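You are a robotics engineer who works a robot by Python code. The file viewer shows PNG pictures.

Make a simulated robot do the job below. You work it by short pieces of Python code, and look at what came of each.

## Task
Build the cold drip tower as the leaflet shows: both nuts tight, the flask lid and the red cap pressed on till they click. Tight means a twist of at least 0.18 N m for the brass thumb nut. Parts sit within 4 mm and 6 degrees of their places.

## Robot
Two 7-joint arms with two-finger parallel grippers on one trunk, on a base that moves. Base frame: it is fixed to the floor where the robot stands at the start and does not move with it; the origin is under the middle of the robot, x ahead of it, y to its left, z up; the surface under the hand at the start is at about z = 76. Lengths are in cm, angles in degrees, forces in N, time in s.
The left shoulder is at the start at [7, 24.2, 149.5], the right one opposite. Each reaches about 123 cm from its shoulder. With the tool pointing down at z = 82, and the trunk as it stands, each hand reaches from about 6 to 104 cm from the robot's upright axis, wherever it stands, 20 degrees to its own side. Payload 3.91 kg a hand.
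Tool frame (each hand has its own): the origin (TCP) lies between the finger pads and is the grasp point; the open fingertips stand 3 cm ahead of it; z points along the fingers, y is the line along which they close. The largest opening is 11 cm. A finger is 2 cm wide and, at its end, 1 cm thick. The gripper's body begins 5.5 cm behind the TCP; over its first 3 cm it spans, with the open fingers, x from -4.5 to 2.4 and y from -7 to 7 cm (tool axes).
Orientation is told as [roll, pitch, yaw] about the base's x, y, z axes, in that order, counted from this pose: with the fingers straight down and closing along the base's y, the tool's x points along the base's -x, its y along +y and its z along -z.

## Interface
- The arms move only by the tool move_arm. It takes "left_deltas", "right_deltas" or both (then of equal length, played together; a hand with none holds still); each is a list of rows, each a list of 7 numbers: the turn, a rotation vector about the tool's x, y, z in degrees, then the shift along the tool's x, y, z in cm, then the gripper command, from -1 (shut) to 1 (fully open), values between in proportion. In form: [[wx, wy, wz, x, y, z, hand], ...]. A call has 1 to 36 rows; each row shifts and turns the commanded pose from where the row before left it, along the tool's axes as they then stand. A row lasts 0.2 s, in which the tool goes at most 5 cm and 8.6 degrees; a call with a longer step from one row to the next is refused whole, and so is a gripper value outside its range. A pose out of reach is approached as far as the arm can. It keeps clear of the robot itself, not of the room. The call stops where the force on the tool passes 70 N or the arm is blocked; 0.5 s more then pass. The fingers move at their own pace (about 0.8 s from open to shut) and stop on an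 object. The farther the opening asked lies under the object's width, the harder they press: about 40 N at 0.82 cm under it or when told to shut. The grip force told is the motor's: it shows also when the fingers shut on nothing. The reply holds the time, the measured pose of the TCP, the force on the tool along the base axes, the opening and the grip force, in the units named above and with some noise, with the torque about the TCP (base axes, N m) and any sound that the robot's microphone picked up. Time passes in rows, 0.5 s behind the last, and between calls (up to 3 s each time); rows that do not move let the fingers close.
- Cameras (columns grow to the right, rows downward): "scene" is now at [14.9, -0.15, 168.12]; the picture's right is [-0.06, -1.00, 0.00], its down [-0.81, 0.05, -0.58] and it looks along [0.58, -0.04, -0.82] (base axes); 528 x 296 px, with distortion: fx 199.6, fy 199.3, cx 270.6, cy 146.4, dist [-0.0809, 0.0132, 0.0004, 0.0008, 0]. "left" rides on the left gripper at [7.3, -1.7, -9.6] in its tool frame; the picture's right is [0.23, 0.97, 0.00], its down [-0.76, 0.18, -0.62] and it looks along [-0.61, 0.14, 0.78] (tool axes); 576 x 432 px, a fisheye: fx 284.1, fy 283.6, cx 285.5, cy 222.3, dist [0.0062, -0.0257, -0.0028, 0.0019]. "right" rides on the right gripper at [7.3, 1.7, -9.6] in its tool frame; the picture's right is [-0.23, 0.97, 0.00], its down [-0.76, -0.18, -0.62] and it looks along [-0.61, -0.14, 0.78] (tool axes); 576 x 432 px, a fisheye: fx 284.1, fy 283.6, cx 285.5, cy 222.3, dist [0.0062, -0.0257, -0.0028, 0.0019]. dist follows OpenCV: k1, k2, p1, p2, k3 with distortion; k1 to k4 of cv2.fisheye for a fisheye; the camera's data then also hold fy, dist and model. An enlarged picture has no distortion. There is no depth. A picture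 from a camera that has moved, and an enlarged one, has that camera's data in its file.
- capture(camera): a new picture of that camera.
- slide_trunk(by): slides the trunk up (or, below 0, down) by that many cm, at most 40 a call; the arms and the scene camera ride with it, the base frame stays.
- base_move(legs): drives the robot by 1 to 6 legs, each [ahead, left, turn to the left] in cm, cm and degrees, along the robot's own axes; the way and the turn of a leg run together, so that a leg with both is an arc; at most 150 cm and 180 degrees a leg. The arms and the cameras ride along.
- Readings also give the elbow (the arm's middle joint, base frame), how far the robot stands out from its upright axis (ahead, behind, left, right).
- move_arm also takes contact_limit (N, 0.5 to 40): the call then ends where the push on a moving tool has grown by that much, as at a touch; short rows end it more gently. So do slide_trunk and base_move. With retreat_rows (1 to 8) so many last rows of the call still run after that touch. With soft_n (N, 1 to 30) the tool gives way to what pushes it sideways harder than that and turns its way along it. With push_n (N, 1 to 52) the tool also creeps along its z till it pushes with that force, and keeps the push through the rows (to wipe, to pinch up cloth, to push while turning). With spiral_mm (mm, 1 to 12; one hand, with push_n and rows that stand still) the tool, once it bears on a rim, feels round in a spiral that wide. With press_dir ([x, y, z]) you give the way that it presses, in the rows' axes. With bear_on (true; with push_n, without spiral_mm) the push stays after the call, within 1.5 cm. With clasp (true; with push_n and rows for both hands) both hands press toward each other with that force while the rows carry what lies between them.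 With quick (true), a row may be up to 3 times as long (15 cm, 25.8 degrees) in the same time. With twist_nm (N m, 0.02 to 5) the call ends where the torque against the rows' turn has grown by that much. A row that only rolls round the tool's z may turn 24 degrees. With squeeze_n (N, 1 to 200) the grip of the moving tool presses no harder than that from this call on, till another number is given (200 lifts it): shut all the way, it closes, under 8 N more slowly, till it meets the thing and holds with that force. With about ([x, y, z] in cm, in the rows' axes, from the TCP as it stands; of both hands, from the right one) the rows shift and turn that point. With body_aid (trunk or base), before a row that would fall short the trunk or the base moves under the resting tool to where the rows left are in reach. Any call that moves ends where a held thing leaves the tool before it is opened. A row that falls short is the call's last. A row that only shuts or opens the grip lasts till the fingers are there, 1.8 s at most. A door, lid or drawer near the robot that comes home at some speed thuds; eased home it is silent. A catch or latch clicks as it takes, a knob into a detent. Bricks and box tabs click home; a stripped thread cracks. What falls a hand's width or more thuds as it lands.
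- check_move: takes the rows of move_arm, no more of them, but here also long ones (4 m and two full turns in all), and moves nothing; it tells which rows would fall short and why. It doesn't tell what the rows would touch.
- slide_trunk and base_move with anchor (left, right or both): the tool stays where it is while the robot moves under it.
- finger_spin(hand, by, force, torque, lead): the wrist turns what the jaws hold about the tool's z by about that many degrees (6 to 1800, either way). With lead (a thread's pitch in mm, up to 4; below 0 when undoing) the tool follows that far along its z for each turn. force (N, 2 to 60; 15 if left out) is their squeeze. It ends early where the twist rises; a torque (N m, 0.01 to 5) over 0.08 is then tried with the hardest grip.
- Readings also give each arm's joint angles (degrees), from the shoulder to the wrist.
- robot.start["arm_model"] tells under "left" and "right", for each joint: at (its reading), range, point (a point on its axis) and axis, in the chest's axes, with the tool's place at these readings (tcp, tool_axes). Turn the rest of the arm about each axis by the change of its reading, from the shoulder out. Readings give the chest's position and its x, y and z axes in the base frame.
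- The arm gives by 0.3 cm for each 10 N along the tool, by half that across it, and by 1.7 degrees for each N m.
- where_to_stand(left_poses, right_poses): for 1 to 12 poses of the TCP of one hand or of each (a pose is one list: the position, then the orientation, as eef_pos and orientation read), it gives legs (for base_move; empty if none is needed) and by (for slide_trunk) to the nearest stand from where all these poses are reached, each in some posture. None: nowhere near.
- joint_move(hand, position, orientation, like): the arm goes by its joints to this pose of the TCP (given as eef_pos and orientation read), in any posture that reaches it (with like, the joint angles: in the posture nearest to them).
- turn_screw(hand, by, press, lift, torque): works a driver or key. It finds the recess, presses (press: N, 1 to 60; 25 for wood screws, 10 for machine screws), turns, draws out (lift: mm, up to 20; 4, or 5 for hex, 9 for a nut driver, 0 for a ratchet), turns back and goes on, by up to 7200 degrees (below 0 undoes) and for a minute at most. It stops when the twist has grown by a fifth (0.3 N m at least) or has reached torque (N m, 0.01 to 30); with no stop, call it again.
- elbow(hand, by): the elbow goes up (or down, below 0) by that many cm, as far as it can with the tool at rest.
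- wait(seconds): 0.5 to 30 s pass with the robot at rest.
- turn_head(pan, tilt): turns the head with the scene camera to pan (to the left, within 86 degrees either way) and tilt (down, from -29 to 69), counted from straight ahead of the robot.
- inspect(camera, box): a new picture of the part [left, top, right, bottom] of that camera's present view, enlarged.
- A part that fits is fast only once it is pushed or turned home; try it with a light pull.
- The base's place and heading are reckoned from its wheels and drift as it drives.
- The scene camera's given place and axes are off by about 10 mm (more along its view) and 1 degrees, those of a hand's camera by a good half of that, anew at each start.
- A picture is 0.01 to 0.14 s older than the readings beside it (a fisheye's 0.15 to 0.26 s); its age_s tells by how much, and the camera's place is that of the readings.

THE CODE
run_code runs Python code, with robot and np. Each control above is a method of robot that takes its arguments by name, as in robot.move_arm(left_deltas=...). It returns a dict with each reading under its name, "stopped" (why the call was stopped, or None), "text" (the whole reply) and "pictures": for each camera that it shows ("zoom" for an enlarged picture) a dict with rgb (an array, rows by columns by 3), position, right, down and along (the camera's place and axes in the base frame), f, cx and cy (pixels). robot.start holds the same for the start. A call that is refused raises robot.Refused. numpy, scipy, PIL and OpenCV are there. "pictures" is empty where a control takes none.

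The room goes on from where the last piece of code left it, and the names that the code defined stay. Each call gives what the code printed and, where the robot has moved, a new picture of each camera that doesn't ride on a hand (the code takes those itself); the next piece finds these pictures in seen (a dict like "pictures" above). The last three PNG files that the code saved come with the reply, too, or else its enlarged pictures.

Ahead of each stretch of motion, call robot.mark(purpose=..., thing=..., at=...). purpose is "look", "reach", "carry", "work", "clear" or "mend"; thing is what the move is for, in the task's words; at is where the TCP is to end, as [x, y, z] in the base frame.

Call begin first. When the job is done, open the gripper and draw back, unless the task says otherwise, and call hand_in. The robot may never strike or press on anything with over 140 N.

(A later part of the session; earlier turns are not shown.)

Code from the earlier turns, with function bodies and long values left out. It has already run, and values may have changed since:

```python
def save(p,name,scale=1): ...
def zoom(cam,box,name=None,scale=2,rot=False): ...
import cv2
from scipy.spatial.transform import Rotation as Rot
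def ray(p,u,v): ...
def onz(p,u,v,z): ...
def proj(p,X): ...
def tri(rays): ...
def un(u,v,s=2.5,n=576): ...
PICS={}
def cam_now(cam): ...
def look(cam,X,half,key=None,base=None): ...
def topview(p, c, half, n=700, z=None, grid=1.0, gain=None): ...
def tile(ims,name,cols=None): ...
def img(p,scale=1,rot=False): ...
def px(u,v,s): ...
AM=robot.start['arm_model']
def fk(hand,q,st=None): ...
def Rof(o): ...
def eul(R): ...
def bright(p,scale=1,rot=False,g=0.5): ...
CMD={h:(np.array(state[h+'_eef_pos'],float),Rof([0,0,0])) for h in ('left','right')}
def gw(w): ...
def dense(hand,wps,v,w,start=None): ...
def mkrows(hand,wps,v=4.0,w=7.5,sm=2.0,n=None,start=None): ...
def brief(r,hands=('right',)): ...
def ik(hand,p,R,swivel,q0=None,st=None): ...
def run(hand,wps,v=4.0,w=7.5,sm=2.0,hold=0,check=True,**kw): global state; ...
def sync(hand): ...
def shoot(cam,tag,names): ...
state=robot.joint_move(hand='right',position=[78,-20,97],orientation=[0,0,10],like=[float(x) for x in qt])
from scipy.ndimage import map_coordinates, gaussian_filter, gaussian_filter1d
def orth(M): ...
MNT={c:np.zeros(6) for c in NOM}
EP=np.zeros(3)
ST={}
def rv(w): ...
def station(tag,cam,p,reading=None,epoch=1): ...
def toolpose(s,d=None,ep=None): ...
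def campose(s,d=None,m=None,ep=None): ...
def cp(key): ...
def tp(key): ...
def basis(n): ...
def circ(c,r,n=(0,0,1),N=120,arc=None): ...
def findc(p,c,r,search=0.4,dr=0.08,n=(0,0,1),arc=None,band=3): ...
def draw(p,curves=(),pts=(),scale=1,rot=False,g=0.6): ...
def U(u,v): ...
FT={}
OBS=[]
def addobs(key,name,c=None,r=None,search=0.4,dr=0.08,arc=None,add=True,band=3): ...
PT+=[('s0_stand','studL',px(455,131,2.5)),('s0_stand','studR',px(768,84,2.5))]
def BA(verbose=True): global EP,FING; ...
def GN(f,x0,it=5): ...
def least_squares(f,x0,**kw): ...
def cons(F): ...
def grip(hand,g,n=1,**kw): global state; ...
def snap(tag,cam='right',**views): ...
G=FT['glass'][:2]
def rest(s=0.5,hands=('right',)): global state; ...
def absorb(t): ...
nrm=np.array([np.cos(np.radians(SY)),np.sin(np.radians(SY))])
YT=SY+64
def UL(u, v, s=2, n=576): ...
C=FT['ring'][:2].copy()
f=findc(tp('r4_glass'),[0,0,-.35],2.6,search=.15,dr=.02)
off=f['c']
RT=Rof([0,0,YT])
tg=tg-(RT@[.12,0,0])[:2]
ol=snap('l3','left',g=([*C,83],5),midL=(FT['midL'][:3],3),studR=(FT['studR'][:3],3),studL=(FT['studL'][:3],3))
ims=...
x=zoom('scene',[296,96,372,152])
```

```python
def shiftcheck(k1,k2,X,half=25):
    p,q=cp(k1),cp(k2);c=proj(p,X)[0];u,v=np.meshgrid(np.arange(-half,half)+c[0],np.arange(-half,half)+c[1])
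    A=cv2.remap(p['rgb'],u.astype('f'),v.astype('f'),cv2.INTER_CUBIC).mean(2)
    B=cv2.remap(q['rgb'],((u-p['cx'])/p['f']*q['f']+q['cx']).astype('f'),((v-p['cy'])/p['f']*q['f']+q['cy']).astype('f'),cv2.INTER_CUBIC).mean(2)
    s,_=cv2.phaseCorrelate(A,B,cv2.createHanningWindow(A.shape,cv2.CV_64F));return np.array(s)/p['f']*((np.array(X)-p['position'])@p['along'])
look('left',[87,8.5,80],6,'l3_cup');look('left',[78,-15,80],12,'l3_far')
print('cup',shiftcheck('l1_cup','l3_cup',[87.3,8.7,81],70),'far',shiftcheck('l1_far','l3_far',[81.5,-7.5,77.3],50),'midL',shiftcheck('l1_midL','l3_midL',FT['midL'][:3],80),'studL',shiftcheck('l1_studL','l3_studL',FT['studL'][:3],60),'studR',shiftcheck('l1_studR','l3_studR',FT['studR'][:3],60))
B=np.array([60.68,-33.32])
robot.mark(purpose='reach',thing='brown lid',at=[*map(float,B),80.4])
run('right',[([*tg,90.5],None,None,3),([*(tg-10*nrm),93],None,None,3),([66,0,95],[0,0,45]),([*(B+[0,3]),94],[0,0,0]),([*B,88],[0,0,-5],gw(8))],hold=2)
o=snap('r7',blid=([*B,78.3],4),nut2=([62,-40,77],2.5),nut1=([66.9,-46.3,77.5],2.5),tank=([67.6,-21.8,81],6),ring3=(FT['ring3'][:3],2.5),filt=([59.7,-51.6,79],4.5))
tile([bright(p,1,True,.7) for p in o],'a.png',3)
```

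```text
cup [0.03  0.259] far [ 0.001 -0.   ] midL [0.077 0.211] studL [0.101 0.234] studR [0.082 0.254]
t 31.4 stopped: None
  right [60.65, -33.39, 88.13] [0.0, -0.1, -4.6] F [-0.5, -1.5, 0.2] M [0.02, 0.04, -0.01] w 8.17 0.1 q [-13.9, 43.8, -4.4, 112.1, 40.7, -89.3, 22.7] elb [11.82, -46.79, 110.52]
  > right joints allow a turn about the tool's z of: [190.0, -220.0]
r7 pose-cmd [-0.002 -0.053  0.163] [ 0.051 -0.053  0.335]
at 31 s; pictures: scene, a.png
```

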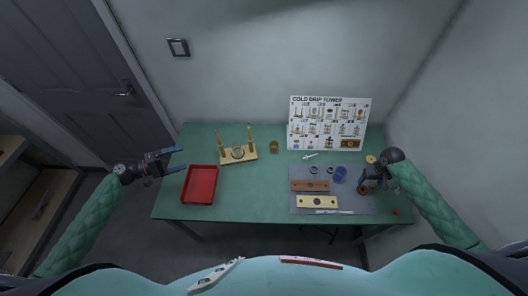

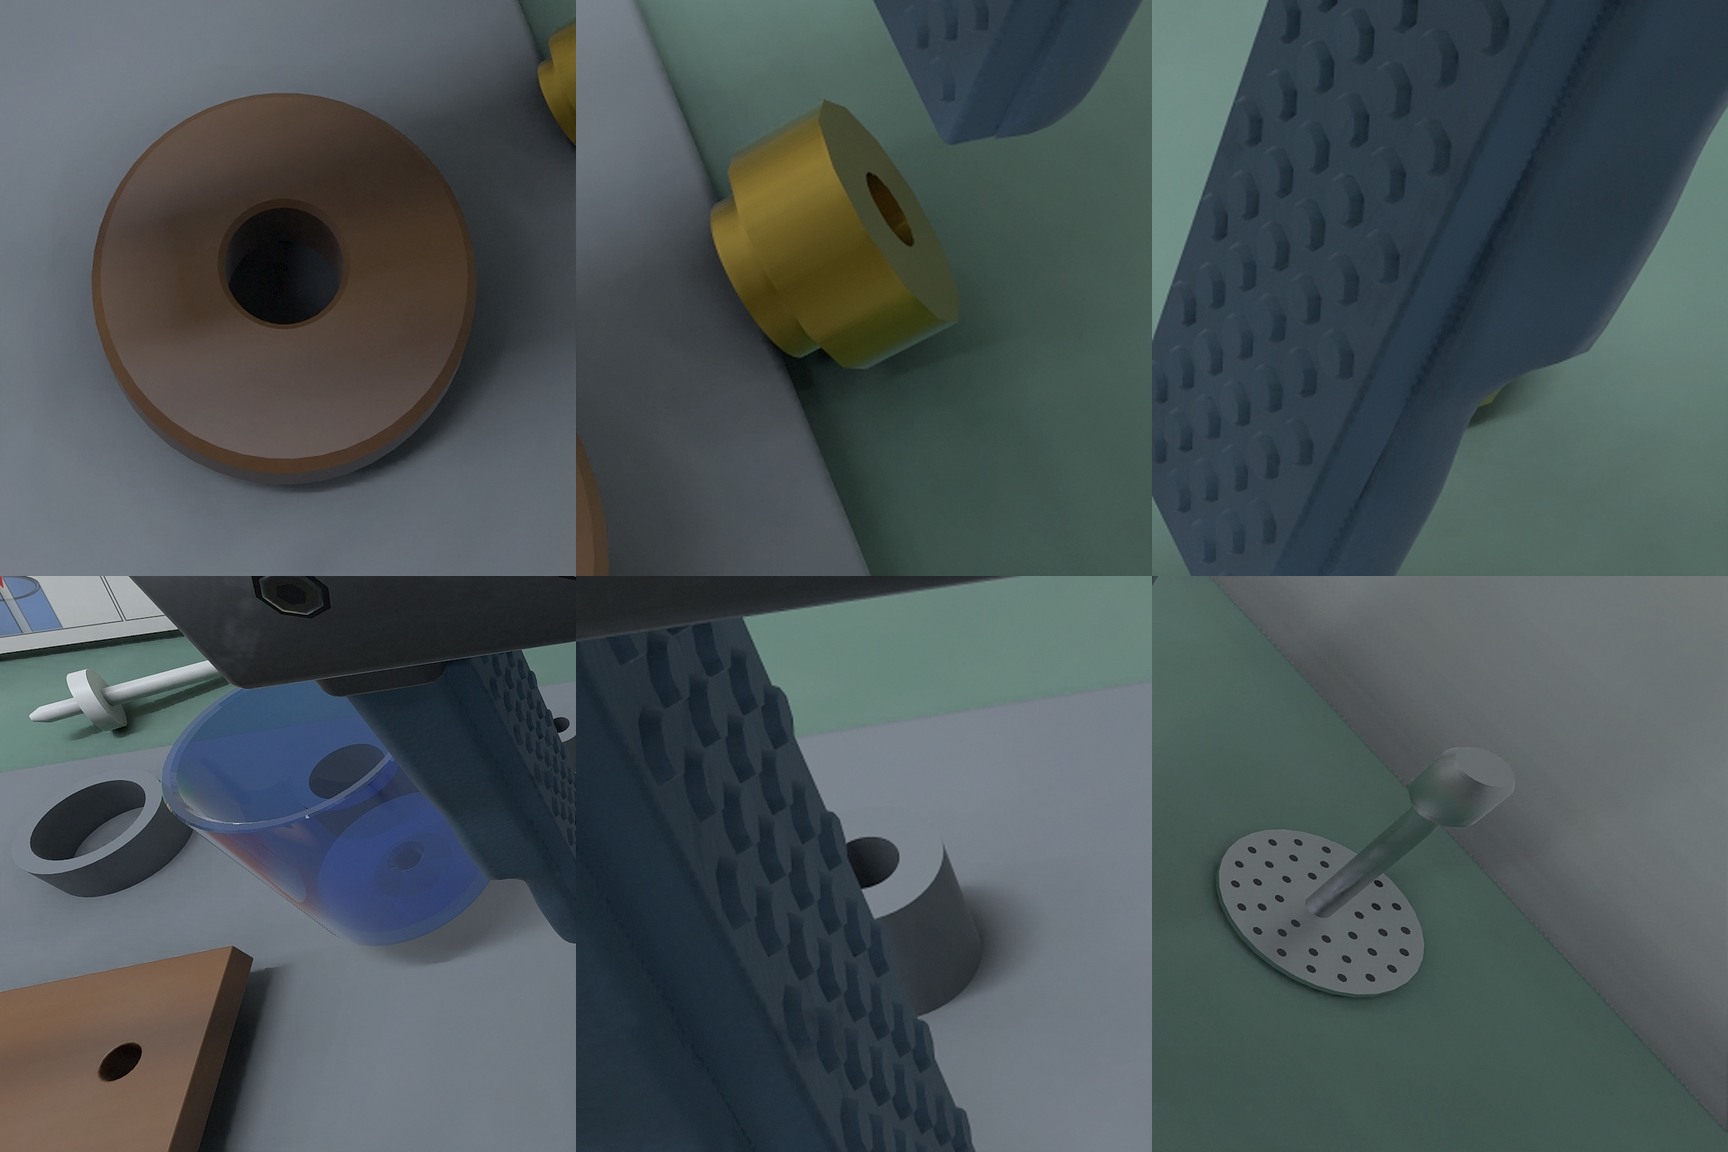

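```python
def vline(rays):
    return tri([(np.r_[o[:2],0],np.r_[d[:2],0]/np.linalg.norm(d[:2])) for o,d in rays])
o=snap('s3','scene',corner=([104,-63,100],25),floor=([35,-55,20],35),stand=([*C,88],12),plates=([58,-12,78],11))
bright(o[0],2,g=.8).save('a.png');bright(o[1],2,g=.6).save('b.png')
for uv in [(1218,580),(1420,790),(1715,1120)]: print('edge',onz(cp('r7_filt'),*U(*uv),76.1))
ol=snap('l3','left',g=([*C,83],5),midL=(FT['midL'][:3],3),midR=(FT['midR'][:3],3),studR=(FT['studR'][:3],3),studL=(FT['studL'][:3],3),cup=([87,8.5,80],6));ST['l3']=ST['l1']
tile([img(PICS['l3_studL'],1.5),img(PICS['l3_studR'],1.5)],'c.png')
print(state['stands out'],state['robot x, y, heading'])
```

```text
edge [ 70.525 -57.777  76.1  ]
edge [ 61.787 -57.199  76.1  ]
edge [ 52.864 -56.138  76.1  ]
l3 pose-cmd [-0.094 -0.196  0.161] [-0.016 -0.075 -0.075]
[59.1, 27.0, 70.6, 71.0] [11.01, 15.12, 0.1]
at 31 s; pictures: a.png, b.png, c.png
```

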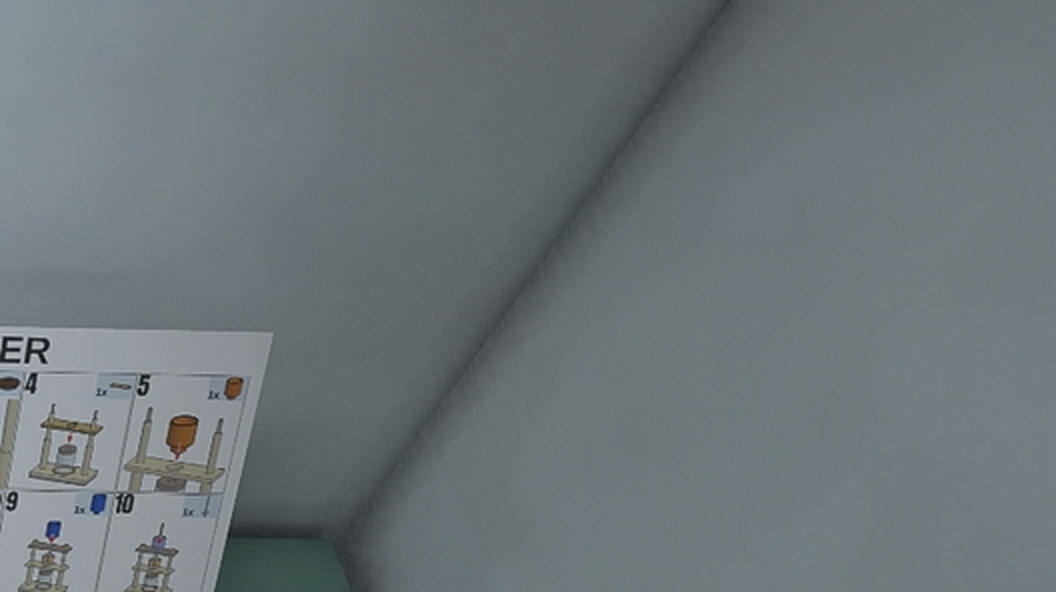

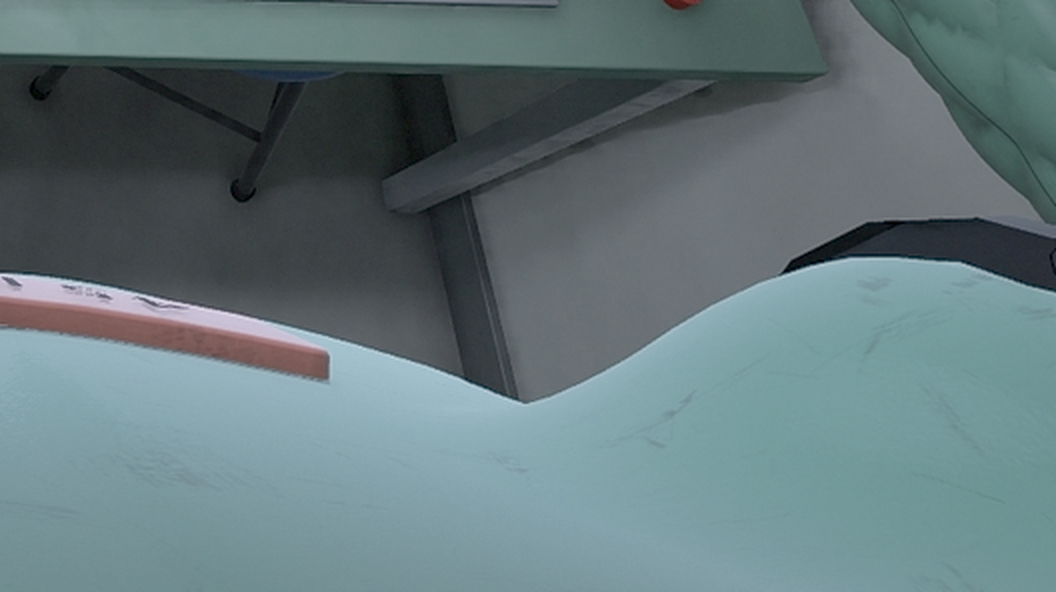

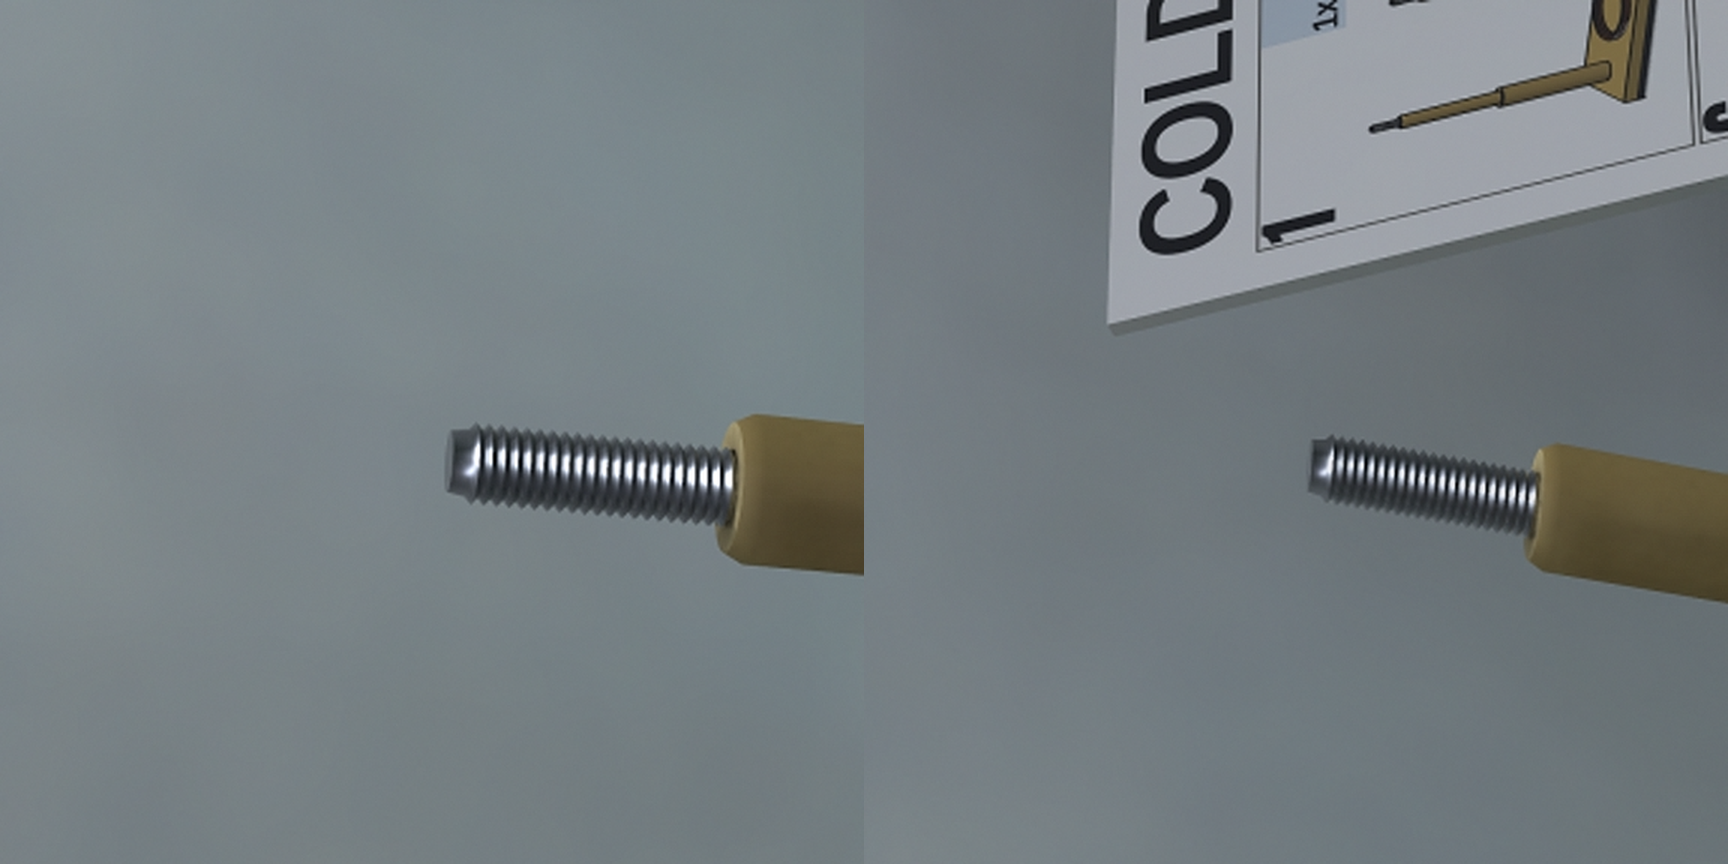

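```python
for uv in [(432,225),(463,375)]: print('skirt foot',onz(cp('s3_floor'),*px(*uv,2),0))
for uv in [(478,225),(521,395)]: print('skirt top',onz(cp('s3_floor'),*px(*uv,2),8),onz(cp('s3_floor'),*px(*uv,2),10))
print('corner',vline([ray(cp('s3_corner'),*px(728,5,2)),ray(cp('s3_corner'),*px(450,398,2)),ray(cp('r0_wide'),*un(962,95)),ray(cp('r0_wide'),*un(912,245))]))
OBS[:]=[o for o in OBS if o[0] not in('l1_midL','l1_midR') and o[1]!='blid'];FT.pop('blid')
PT[:]=[o for o in PT if not o[0].startswith('l1')]+[('l3_studL','studL',px(450,461,1.5)),('l3_studR','studR',px(1312-864,466,1.5))]
ims=[addobs('l3_midL','midL',dr=.02),addobs('l3_midR','midR',search=.6,dr=.02),addobs('r6_midR','midR',dr=.02),addobs('r5_midR','midR',dr=.02),addobs('r7_tank','ring1',dr=.02),addobs('r7_tank','tpR',dr=.02),
     addobs('r7_blid','blid',[*B,78.35],2.85,search=.2,dr=.1),addobs('r0_wide','blid',[*B,78.35],2.85,search=.1,dr=.06,add=False)]
tile(ims,'a.png',4);BA()
```

```text
skirt foot [ 43.967 -56.895   0.   ]
skirt foot [ 29.049 -55.545   0.   ]
skirt top [ 42.767 -58.702   8.   ] [ 42.541 -57.788  10.   ]
skirt top [ 26.754 -57.75    8.   ] [ 26.728 -56.848  10.   ]
corner (array([104.621, -63.412,   0.   ]), [0.07972373947515621, 0.07890147375714918, 0.00990349728157014, 0.010733419820866175])
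l3_midL midL [83.883 36.057 88.59 ] 1.091 rms 0.20 88
l3_midR midR [86.291 21.326 88.589] 1.093 rms 0.26 98
r6_midR midR [86.404 20.982 88.589] 1.09 rms 0.15 86
r5_midR midR [86.321 20.937 88.589] 1.093 rms 0.19 87
r7_tank ring1 [ 73.537 -11.13   78.446] 1.685 rms 0.10 120
r7_tank tpR [ 63.816 -14.944  78.768] 0.487 rms 0.10 120
r7_blid blid [ 60.638 -33.266  78.35 ] 2.907 rms 0.19 117
r0_wide blid [ 60.609 -33.305  78.35 ] 2.8 rms 0.41 100
   r0 glass res 0.52
cost 30.036200683757613 EP [ 0.11   0.205 -0.118] FING [0.979 0.059 2.991]
right [-0.17   0.113  0.172 -0.055  0.125 -0.125] [0.036 0.025 0.051 0.071 0.108 0.061]
left [-0.209  0.671  0.808  0.386 -0.325  0.134] [0.034 0.026 0.05  0.071 0.073 0.081]
scene [-0.526 -0.069 -0.415 -0.13   0.198 -0.636] [0.342 0.541 0.185 0.326 0.216 0.19 ]
l0 [ 0.013  0.001 -0.021  0.013 -0.05  -0.029]
l1 [-0.003 -0.002  0.005 -0.024 -0.    -0.009]
l3 [-0.066 -0.008  0.019 -0.003 -0.008 -0.03 ]
r0 [-0.01   0.002 -0.002 -0.065  0.014  0.052]
r2 [ 0.003  0.054  0.012  0.049  0.003 -0.028]
r3 [-0.038  0.008 -0.     0.007 -0.009 -0.018]
r4 [ 0.043  0.01   0.007 -0.005  0.005  0.017]
r5 [ 0.066  0.008  0.01  -0.001  0.007  0.021]
r6 [-0.019 -0.036  0.007  0.    -0.005 -0.009]
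r7 [ 0.013 -0.037 -0.041 -0.044  0.     0.025]
s0 [-0.005  0.     0.008 -0.038  0.026  0.013]
s1 [ 0.002  0.012  0.     0.019 -0.018  0.003]
blid [ 60.619 -33.307  78.347   2.886] [1.659 0.551 4.633 0.696]
flask [85.156 28.436 85.569  2.599] [1.589 2.569 3.834 1.084]
glass [ 81.46  -19.995  83.351   2.6  ] [0.05  0.035 0.063 0.006]
midL [84.099 35.786 88.443  1.101] [0.046 0.038 0.049 0.003]
midR [86.468 20.98  88.443  1.103] [0.043 0.035 0.05  0.003]
ring [85.278 28.372 78.721  3.697] [0.047 0.038 0.134 0.015]
ring1 [ 73.419 -11.333  78.402   1.671] [0.044 0.036 0.063 0.003]
ring2 [ 72.748 -19.798  78.617   1.271] [0.046 0.036 0.067 0.003]
ring3 [ 72.647 -27.303  78.61    0.413] [0.05  0.038 0.069 0.002]
studL [ 84.101  35.789 100.933   0.301] [0.047 0.039 0.052 0.003]
studR [ 86.466  20.975 100.932   0.299] [0.043 0.036 0.052 0.004]
tlid [ 78.107 -44.359  77.564   2.745] [0.065 0.056 0.081 0.006]
tpC [64.388 -7.622 78.706  1.308] [0.044 0.044 0.067 0.011]
tpL [64.981 -0.137 78.707  0.475] [0.043 0.042 0.067 0.011]
tpR [ 63.797 -15.086  78.712   0.485] [0.044 0.041 0.068 0.005]
at 31 s; pictures: a.png
```

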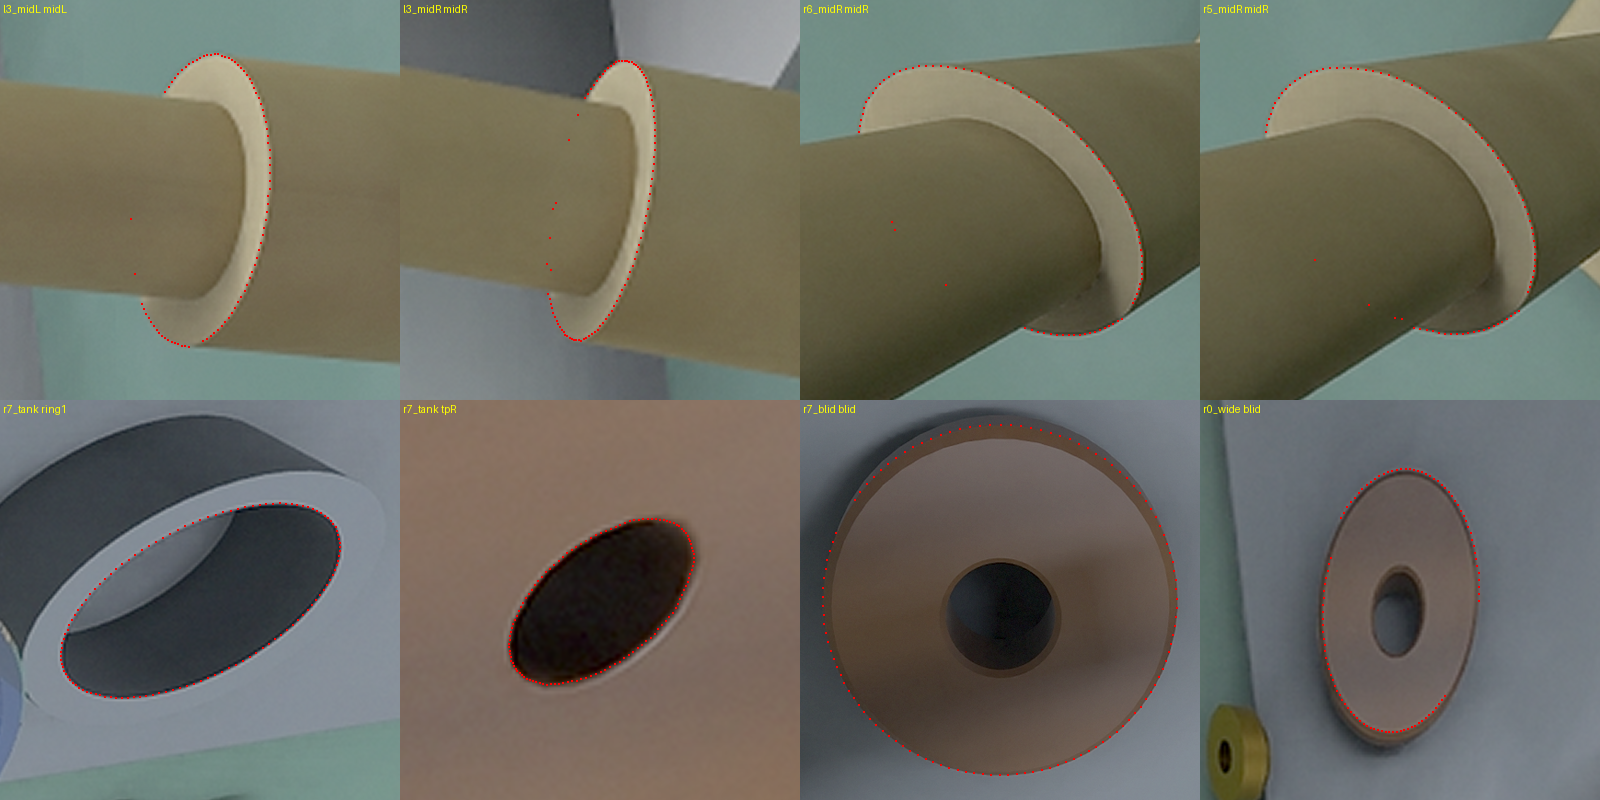

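```python
def wally(x): return -63.4+0.0855*(104.6-x)
def jac(hand,q):
    m=AM[hand];P=np.array(m['point'],float);A=np.array(m['axis'],float);t=np.array(m['tcp'],float);T=np.array(m['tool_axes'],float).T
    for i in range(7):
        R=Rot.from_rotvec(A[i]*np.radians(q[i]-m['at'][i])).as_matrix()
        P[i+1:]=(P[i+1:]-P[i])@R.T+P[i];A[i+1:]=A[i+1:]@R.T;t=R@(t-P[i])+P[i];T=R@T
    Cx=np.array(state['chest axes']).T;c=np.array(state['chest position'])
    P=P@Cx.T+c;A=A@Cx.T;t=Cx@t+c
    return np.vstack([np.cross(A,t-P).T/100,A.T]),t,Cx@T,P[3]
def simq(hand,poses,q0,wt=np.ones(7),sub=2):
    q=np.array(q0,float);_,t0,T0,_=jac(hand,q);dp=t0-poses[0][0];out=[]
    for (p0,R0_,_),(p1,R1,_) in zip(poses[:-1],poses[1:]):
        for s in range(1,sub+1):
            p=p0+(p1-p0)*s/sub+dp;R=R0_@Rot.from_rotvec(Rot.from_matrix(R0_.T@R1).as_rotvec()*s/sub).as_matrix()
            for it in range(2):
                J,t,T,E=jac(hand,q);e=np.r_[(p-t)/100,Rot.from_matrix(R@T.T).as_rotvec()]
                q=q+np.degrees(wt*(np.linalg.pinv(J*wt)@e))
        out.append((q.copy(),jac(hand,q)[3]))
    return out
_,pp=mkrows('right',[([*tg,90.5],None,None,3),([*(tg-10*nrm),93],None,None,3),([66,0,95],[0,0,45]),([*(B+[0,3]),94],[0,0,0]),([*B,88],[0,0,-5],gw(8))],start=(np.r_[tg,85.23],RT))
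print(simq('right',pp,[35.6, 3.0, -55.9, 72.3, 30.2, -91.4, -22.7])[-1], state['right_joint angles'],state['right_elbow'])
_,pp2=mkrows('right',[([*G,92],),([75,8,93],[0,0,50]),([*(C-11*nrm),90],[0,0,YT])],start=(np.r_[G,83],Rof([0,0,10])))
print(simq('right',pp2,[14.6, 30.0, -23.4, 89.2, 32.9, -91.1, 9.6])[-1],[29.0, 9.3, -57.0, 92.8, 29.3, -100.6, -15.0],[45.77, -14.92, 103.37])
_,pp3=mkrows('right',[([*G,90],),([*G,83],)],start=(np.r_[78,-20,97],Rof([0,0,10])))
print(simq('right',pp3,[13.8, 34.2, -19.1, 105.6, 37.7, -105.0, 15.1])[-1],[14.7, 30.0, -23.5, 89.1, 32.9, -91.3, 9.7])
```

```text
(array([-13.998,  43.734,  -3.75 , 112.652,  40.814, -90.782,  22.934]), array([ 11.187, -46.718, 110.381])) [-13.9, 43.8, -4.4, 112.1, 40.7, -89.3, 22.7] [11.82, -46.79, 110.52]
(array([  29.121,    8.722,  -56.728,   92.046,   29.48 , -101.075,  -15.375]), array([ 45.213, -14.687, 103.531])) [29.0, 9.3, -57.0, 92.8, 29.3, -100.6, -15.0] [45.77, -14.92, 103.37]
(array([ 14.713,  29.908, -23.511,  88.909,  32.951, -91.801,   9.537]), array([ 32.534, -35.215, 104.332])) [14.7, 30.0, -23.5, 89.1, 32.9, -91.3, 9.7]
at 31 s; pictures: none, as the robot has not moved
```

```python
np.set_printoptions(precision=1)
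for h in ('right','left'):
    _,pp=mkrows(h,[(CMD[h][0]-[2,18,0],)],sm=.01)
    for (q,E),(p,_,_) in zip(simq(h,pp,state[h+'_joint angles']),pp[1:]): print(h,q,E+CMD[h][0]-p)
np.set_printoptions(precision=3)
x=zoom('scene',[0,100,240,296]);bright(x,2,g=.5).save('a.png')
for uv in [(85,170),(60,255),(30,250)]: print(onz(cp('s3_full'),*uv,0))
```

```text
right [-15.3  45.6  -2.  110.3  42.8 -88.4  20.6] [ 11.  -44.5 111.8]
right [-17.   47.2   0.6 108.4  44.9 -86.6  17.9] [ 10.7 -42.  113.2]
right [-18.5  48.7   3.1 106.2  47.  -85.   15.1] [ 10.5 -39.5 114.5]
right [-19.9  50.    5.4 103.8  48.9 -83.5  12.1] [ 10.4 -36.8 115.6]
right [-21.   51.2   7.5 101.1  50.8 -82.2   8.9] [ 10.5 -34.  116.7]
left [-15.7  42.8  -4.  113.1 113.8 -47.9  10.4] [ 10.5  79.1 110.2]
left [-14.8  42.   -7.2 115.1 110.4 -44.9  13. ] [ 11.4  82.  109.5]
left [-13.6  41.2 -10.7 116.9 106.5 -42.   15.8] [ 12.4  84.9 108.7]
left [-12.2  40.2 -14.3 118.4 102.1 -39.3  19.2] [ 13.6  87.6 107.9]
left [-10.6  39.  -18.  119.6  97.1 -36.9  22.9] [ 14.9  90.1 106.9]
[125.058 195.937   0.   ]
[ 46.804 180.877   0.   ]
[ 50.826 209.227   0.   ]
at 31 s; pictures: a.png
```

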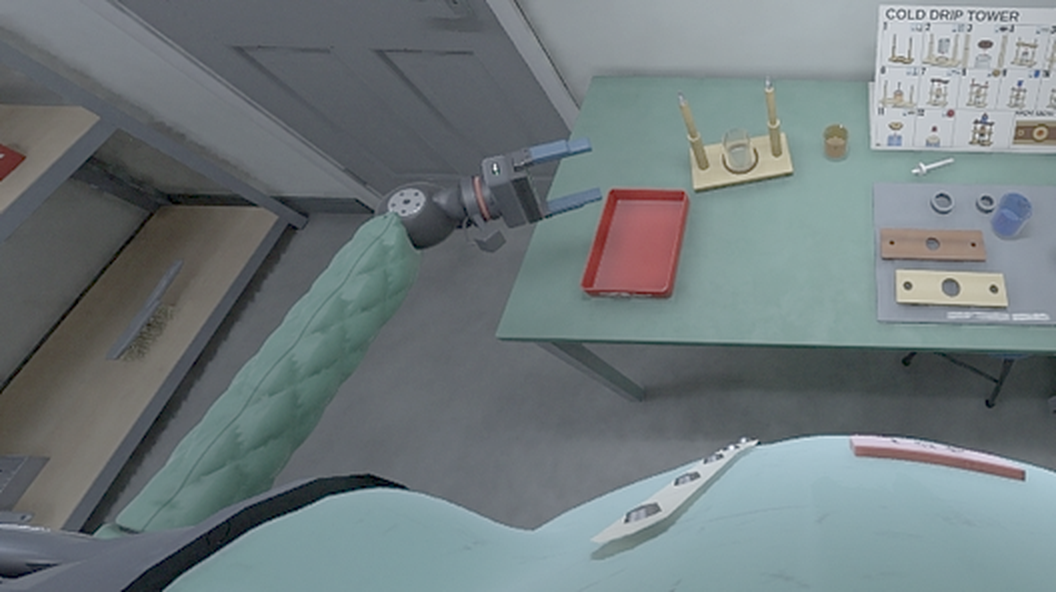

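```python
robot.mark(purpose='reach',thing='brown lid',at=[*map(float,B),80.4])
state=robot.base_move(legs=[[2,18,0]],anchor='both');brief(state,('right','left'))
rest(hands=('right','left'));print(state['robot x, y, heading'],state['stands out'])
Z=rv([0,0,EP[2]]);done=set()
ST['l1']=dict(ST['l1'])
for t,s in ST.items():
    if id(s) in done: continue
    done.add(id(s))
    if s['epoch']==0: s['P']=Z@s['P']+[EP[0],EP[1],0];s['R']=Z@s['R']
    s['epoch']=0
EP=np.zeros(3)
o=snap('r8',blid=([*B,78.3],4),tank=([67.6,-21.8,81],6),nut2=([62,-40,77],2.5),filt=([59.7,-51.6,79],4.5))
ol=snap('l4','left',g=([*C,83],5),midL=(FT['midL'][:3],3),midR=(FT['midR'][:3],3),studR=(FT['studR'][:3],3),studL=(FT['studL'][:3],3),cup=([87,8.5,80],6),far=([78,-15,80],12))
os_=snap('s4','scene',stand=([*C,88],12),plates=([63,-12,78],12))
ims=[addobs('l4_midL','midL',search=1,dr=.02),addobs('l4_midR','midR',search=1,dr=.02),addobs('r8_tank','ring1',search=1,dr=.02),addobs('r8_tank','tpR',search=1,dr=.02),addobs('l4_far','ring1',search=1.5,dr=.02),
 addobs('s4_stand','midL',search=1,dr=.02,band=2),addobs('s4_stand','midR',search=1,dr=.02,band=2),addobs('s4_plates','ring1',search=1,dr=.02,band=2),addobs('s4_plates','tpL',search=1,dr=.02,band=2),addobs('s4_plates','tpR',search=1,dr=.02,band=2)]
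tile(ims,'a.png',4);tile([img(PICS['l4_studL'],1.5),img(PICS['l4_studR'],1.5)],'c.png')
```

```text
t 35.5 stopped: None
  right [60.64, -33.52, 88.14] [0.2, 0.0, -5.2] F [0.4, 0.1, 0.1] M [0.02, 0.0, -0.04] w 8.17 0.1 q [-21.3, 50.9, 8.1, 101.2, 50.8, -81.8, 8.8] elb [11.39, -33.56, 116.41]
  left [67.53, 48.88, 102.27] [-78.1, 0.0, 24.8] F [-0.1, 0.0, -0.1] M [-0.01, 0.02, 0.0] w 11.04 0.1 q [-10.9, 38.6, -17.5, 119.5, 97.2, -37.3, 21.9] elb [15.49, 90.21, 106.56]
t 36.1 stopped: None
  right [60.68, -33.51, 88.13] [0.1, 0.0, -5.3] F [0.9, -0.2, 0.0] M [0.01, 0.0, 0.0] w 8.17 0.0 q [-21.3, 50.9, 8.1, 101.3, 50.7, -81.8, 8.9] elb [11.39, -33.56, 116.41]
  left [67.57, 48.89, 102.24] [-78.1, 0.0, 24.8] F [-0.4, 0.2, 1.0] M [0.01, 0.01, 0.05] w 11.04 0.0 q [-10.9, 38.6, -17.5, 119.5, 97.4, -37.3, 21.8] elb [15.39, 89.84, 106.55]
[13.27, 32.9, -0.5] [57.2, 27.0, 66.7, 76.0]
r8 pose-cmd [-0.059 -0.204  0.113] [ 0.106  0.036 -0.264]
l4 pose-cmd [-0.089 -0.257  0.158] [ 0.071 -0.089 -0.097]
l4_midL midL [84.208 35.69  88.443] 1.105 rms 0.17 92
l4_midR midR [86.601 20.804 88.443] 1.106 rms 0.21 96
r8_tank ring1 [ 73.455 -11.234  78.402] 1.676 rms 0.06 120
r8_tank tpR [ 63.795 -14.966  78.712] 0.486 rms 0.11 120
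l4_far ring1 [ 73.395 -11.482  78.402] 1.674 rms 0.04 93
s4_stand midL [84.101 35.743 88.443] 1.091 rms 0.21 97
s4_stand midR [86.49  20.938 88.443] 1.094 rms 0.17 81
s4_plates ring1 [ 73.405 -11.337  78.402] 1.659 rms 0.07 120
s4_plates tpL [64.985 -0.166 78.707] 0.462 rms 0.07 120
s4_plates tpR [ 63.796 -15.117  78.712] 0.462 rms 0.08 120
at 36 s; pictures: scene, a.png, c.png
```

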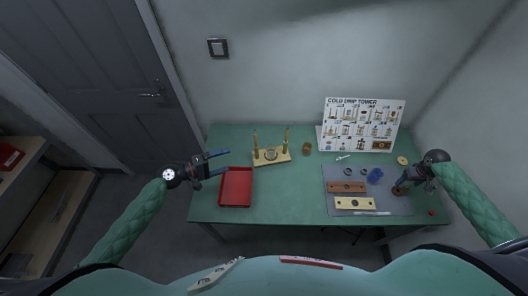

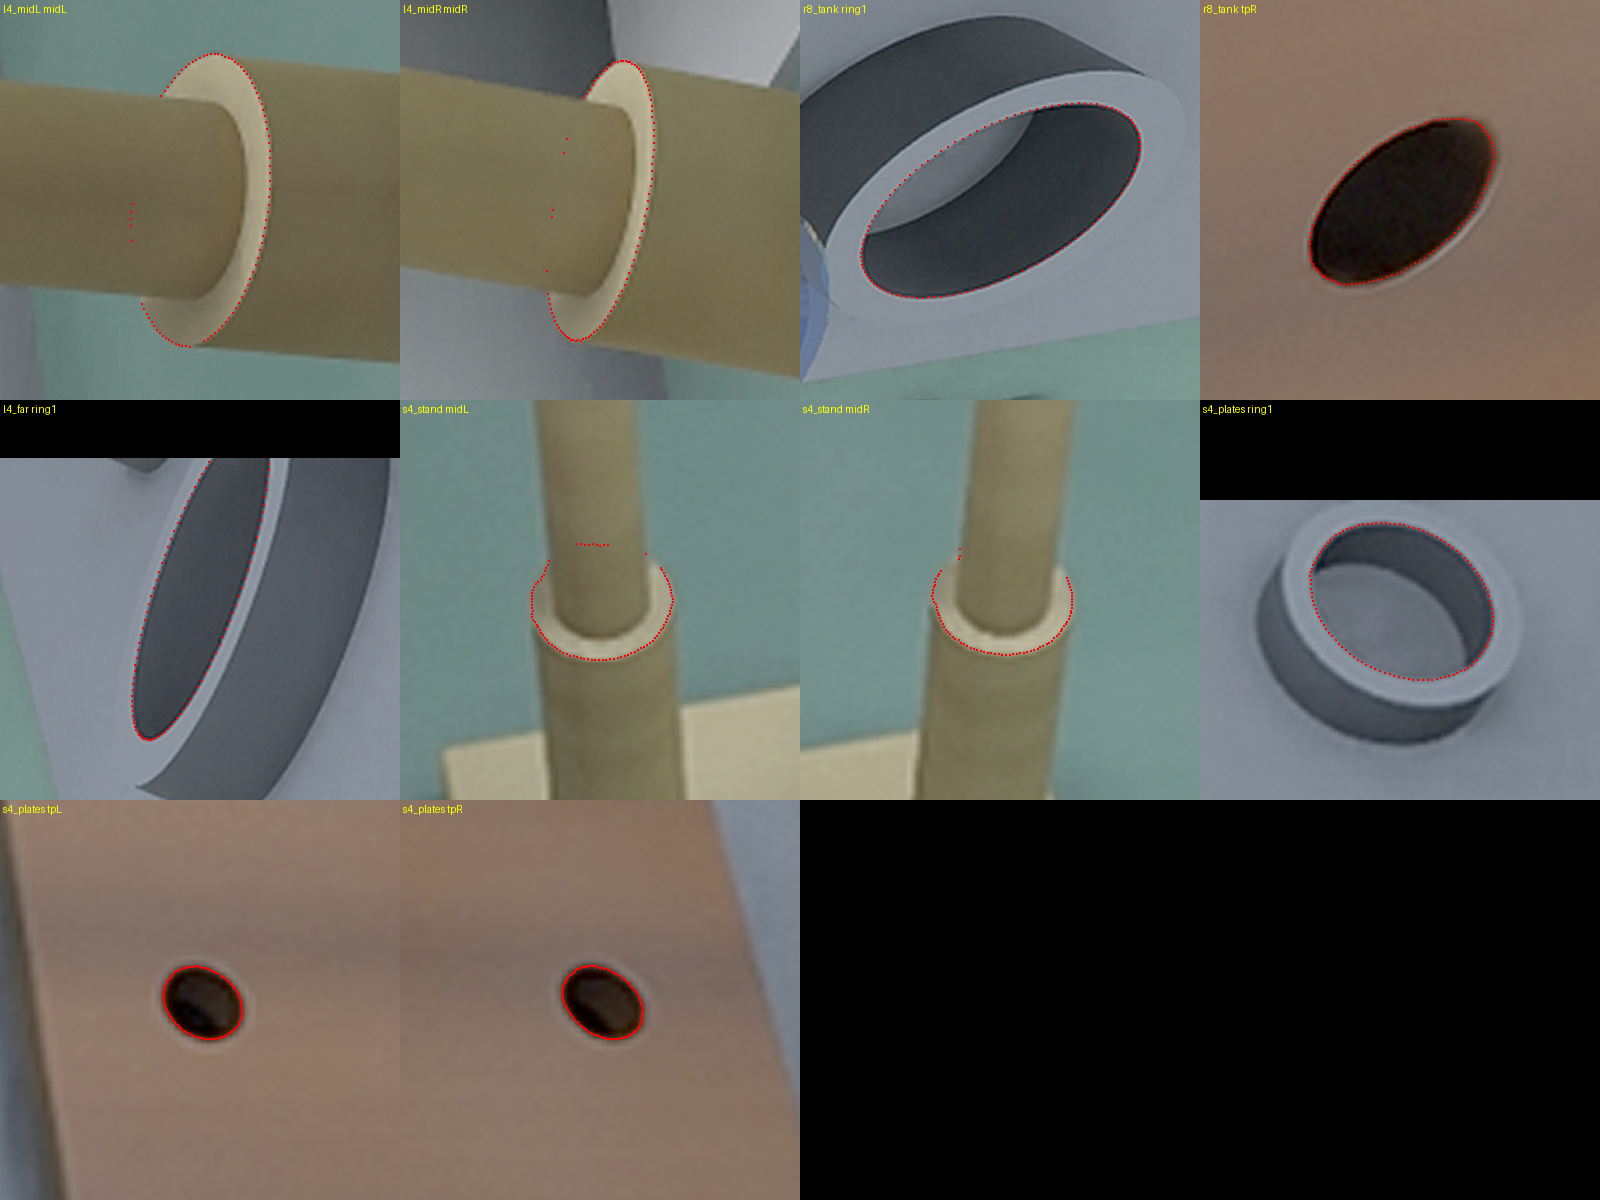

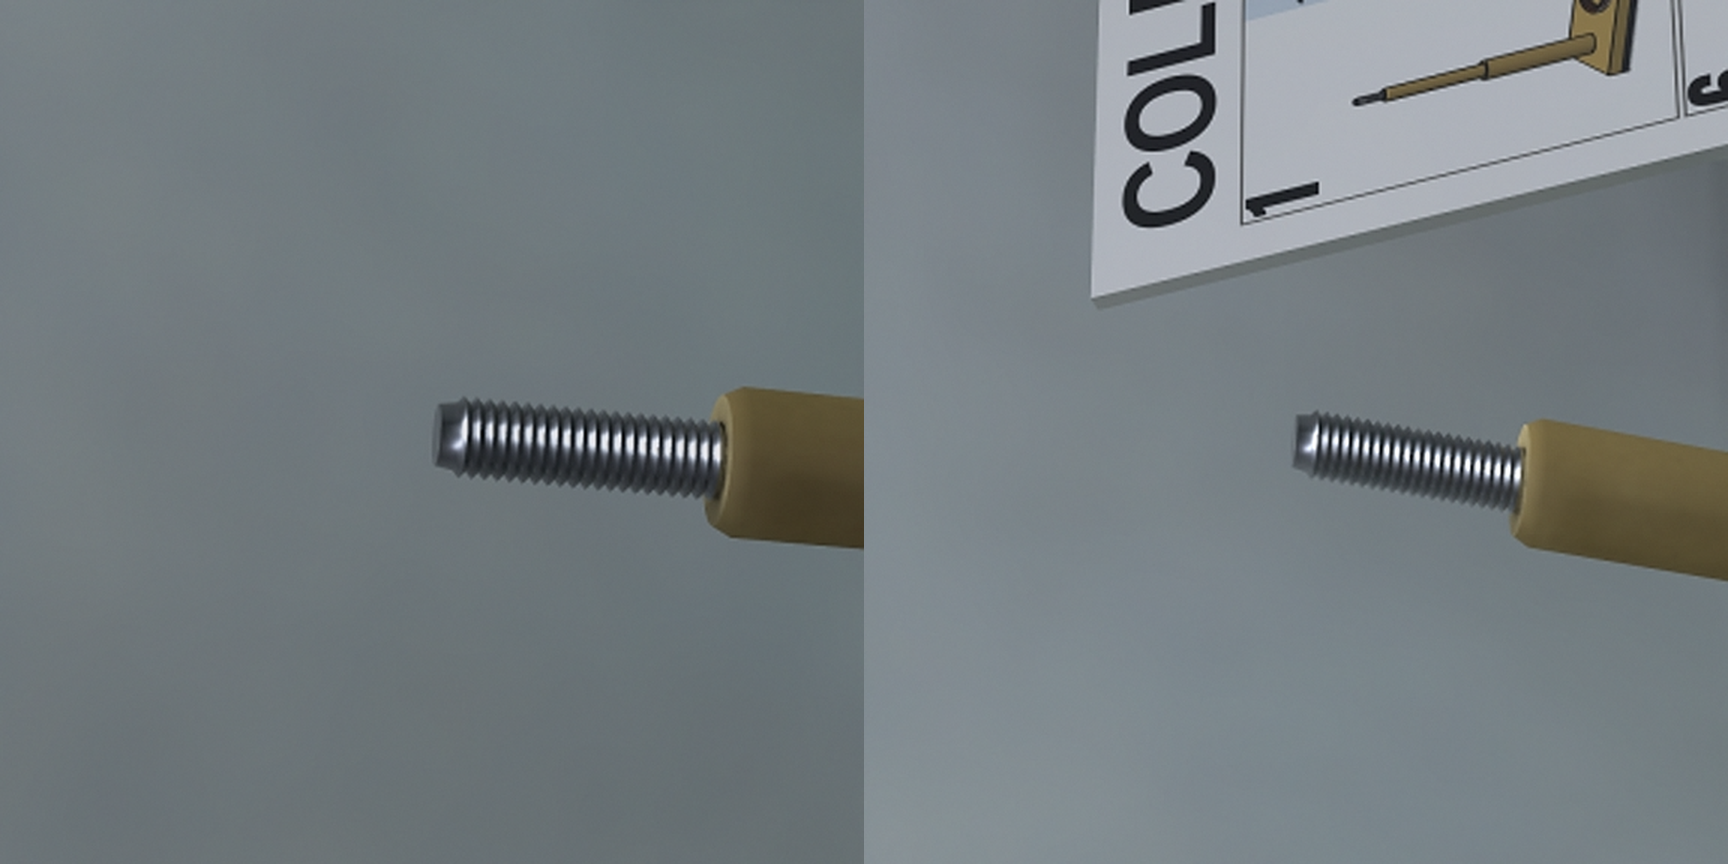

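```python
PT+=[('l4_studL','studL',px(437,437,1.5)),('l4_studR','studR',px(1295-864,442,1.5))]
for k in ('flask','blid'): FT.pop(k);OBS[:]=[o for o in OBS if o[1]!=k]
BA();C=(FT['midL'][:2]+FT['midR'][:2])/2;print(C)
def zscan(p,xy,r,zs,arc):
    I=gaussian_filter(np.sqrt(p['rgb'].astype(float)),(.8,.8,0));V=[]
    for z in zs:
        uv=proj(p,circ([*xy,z],r,arc=arc,N=40));V.append([map_coordinates(I[...,i],[uv[:,1],uv[:,0]],order=1) for i in range(3)])
    g=np.linalg.norm(np.gradient(np.array(V),axis=0),axis=1).mean(1)
    return [(round(float(zs[i]),2),round(float(g[i]),2)) for i in range(1,len(zs)-1) if g[i]>g[i-1] and g[i]>=g[i+1] and g[i]>.15*g.max()]
f=findc(cp('r3_ring1'),FT['ring1'][:3],2.17,search=.05,dr=.1);print('ring1 outer',f['r'])
print('board',zscan(cp('r8_tank'),FT['ring1'][:2],f['r'],np.arange(76,78.8,.02),(200,260)))
ims=[addobs('r8_blid','b',[*B,78.33],2.75,search=.2,dr=.05,add=False),addobs('r0_wide','b',[*B,78.33],2.72,search=.1,dr=.03,add=False),addobs('r6_glass','f',[*C,85.56],2.6,search=.2,dr=.02,add=False),addobs('l4_g','f',[*C,85.56],2.87,search=.2,dr=.03,add=False)]
tile(ims,'a.png',4)
print('lid side',zscan(cp('s1_right'),ims[0].fit['c'][:2],2.9,np.arange(76,78.8,.02),(100,150)))
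```

```text
r0 glass res 0.52
cost 34.41290773652554 EP [-0.021  0.126 -0.079] FING [0.98  0.063 2.991]
right [-0.169  0.118  0.158 -0.043  0.15  -0.122] [0.033 0.024 0.047 0.069 0.096 0.057]
left [-0.2    0.666  0.8    0.377 -0.341  0.12 ] [0.032 0.022 0.046 0.062 0.063 0.066]
scene [-0.614  0.053 -0.43  -0.062  0.236 -0.597] [0.276 0.452 0.156 0.276 0.178 0.141]
l0 [ 0.01   0.001 -0.006 -0.002 -0.031  0.005]
l1 [-0.005 -0.002  0.004 -0.02   0.002 -0.015]
l3 [-0.07  -0.031  0.035 -0.019 -0.021 -0.013]
l4 [ 0.009  0.011 -0.029  0.038 -0.008  0.002]
r0 [-0.008  0.002  0.004 -0.057  0.012  0.041]
r2 [ 0.001  0.059  0.016  0.075 -0.003 -0.038]
r3 [-0.042  0.016 -0.005  0.014 -0.015 -0.031]
r4 [ 0.052  0.012  0.016 -0.005  0.001  0.02 ]
r5 [ 0.072  0.007  0.018 -0.004  0.006  0.023]
r6 [-0.013 -0.037  0.017  0.    -0.005 -0.007]
r7 [ 0.003 -0.021 -0.036 -0.043  0.02   0.008]
r8 [-0.006 -0.018 -0.035 -0.033  0.005  0.044]
s0 [-0.007 -0.002  0.009 -0.044  0.035  0.016]
s1 [ 0.017 -0.011 -0.008  0.013 -0.014  0.017]
s4 [-0.015  0.027  0.006  0.013 -0.013 -0.018]
glass [ 81.406 -19.974  83.352   2.601] [0.073 0.063 0.054 0.006]
midL [84.114 35.79  88.468  1.101] [0.072 0.061 0.042 0.003]
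midR [86.476 20.984 88.47   1.103] [0.067 0.063 0.043 0.003]
ring [85.289 28.375 78.749  3.696] [0.071 0.063 0.131 0.015]
ring1 [ 73.375 -11.291  78.398   1.672] [0.068 0.059 0.05  0.003]
ring2 [ 72.689 -19.762  78.618   1.272] [0.07  0.06  0.056 0.003]
ring3 [ 72.576 -27.27   78.613   0.413] [0.075 0.061 0.059 0.002]
studL [ 84.117  35.795 100.959   0.301] [0.073 0.062 0.044 0.003]
studR [ 86.475  20.98  100.958   0.299] [0.067 0.063 0.044 0.004]
tlid [ 78.009 -44.342  77.563   2.746] [0.09  0.071 0.073 0.006]
tpC [64.345 -7.566 78.716  1.308] [0.066 0.063 0.058 0.011]
tpL [64.95  -0.084 78.72   0.472] [0.065 0.061 0.058 0.009]
tpR [ 63.74  -15.03   78.722   0.484] [0.065 0.062 0.058 0.004]
[85.295 28.387]
ring1 outer 2.179427479971687
board [(76.74, 1.17), (78.4, 1.93)]
r8_blid b [ 60.62  -33.274  78.33 ] 2.791 rms 0.43 65
r0_wide b [ 60.499 -33.18   78.33 ] 2.804 rms 0.44 104
r6_glass f [85.188 28.458 85.56 ] 2.607 rms 0.25 99
l4_g f [85.267 28.33  85.56 ] 2.919 rms 0.36 106
lid side [(76.92, 0.13), (77.44, 0.12), (78.1, 0.2), (78.5, 0.06)]
at 36 s; pictures: a.png
```

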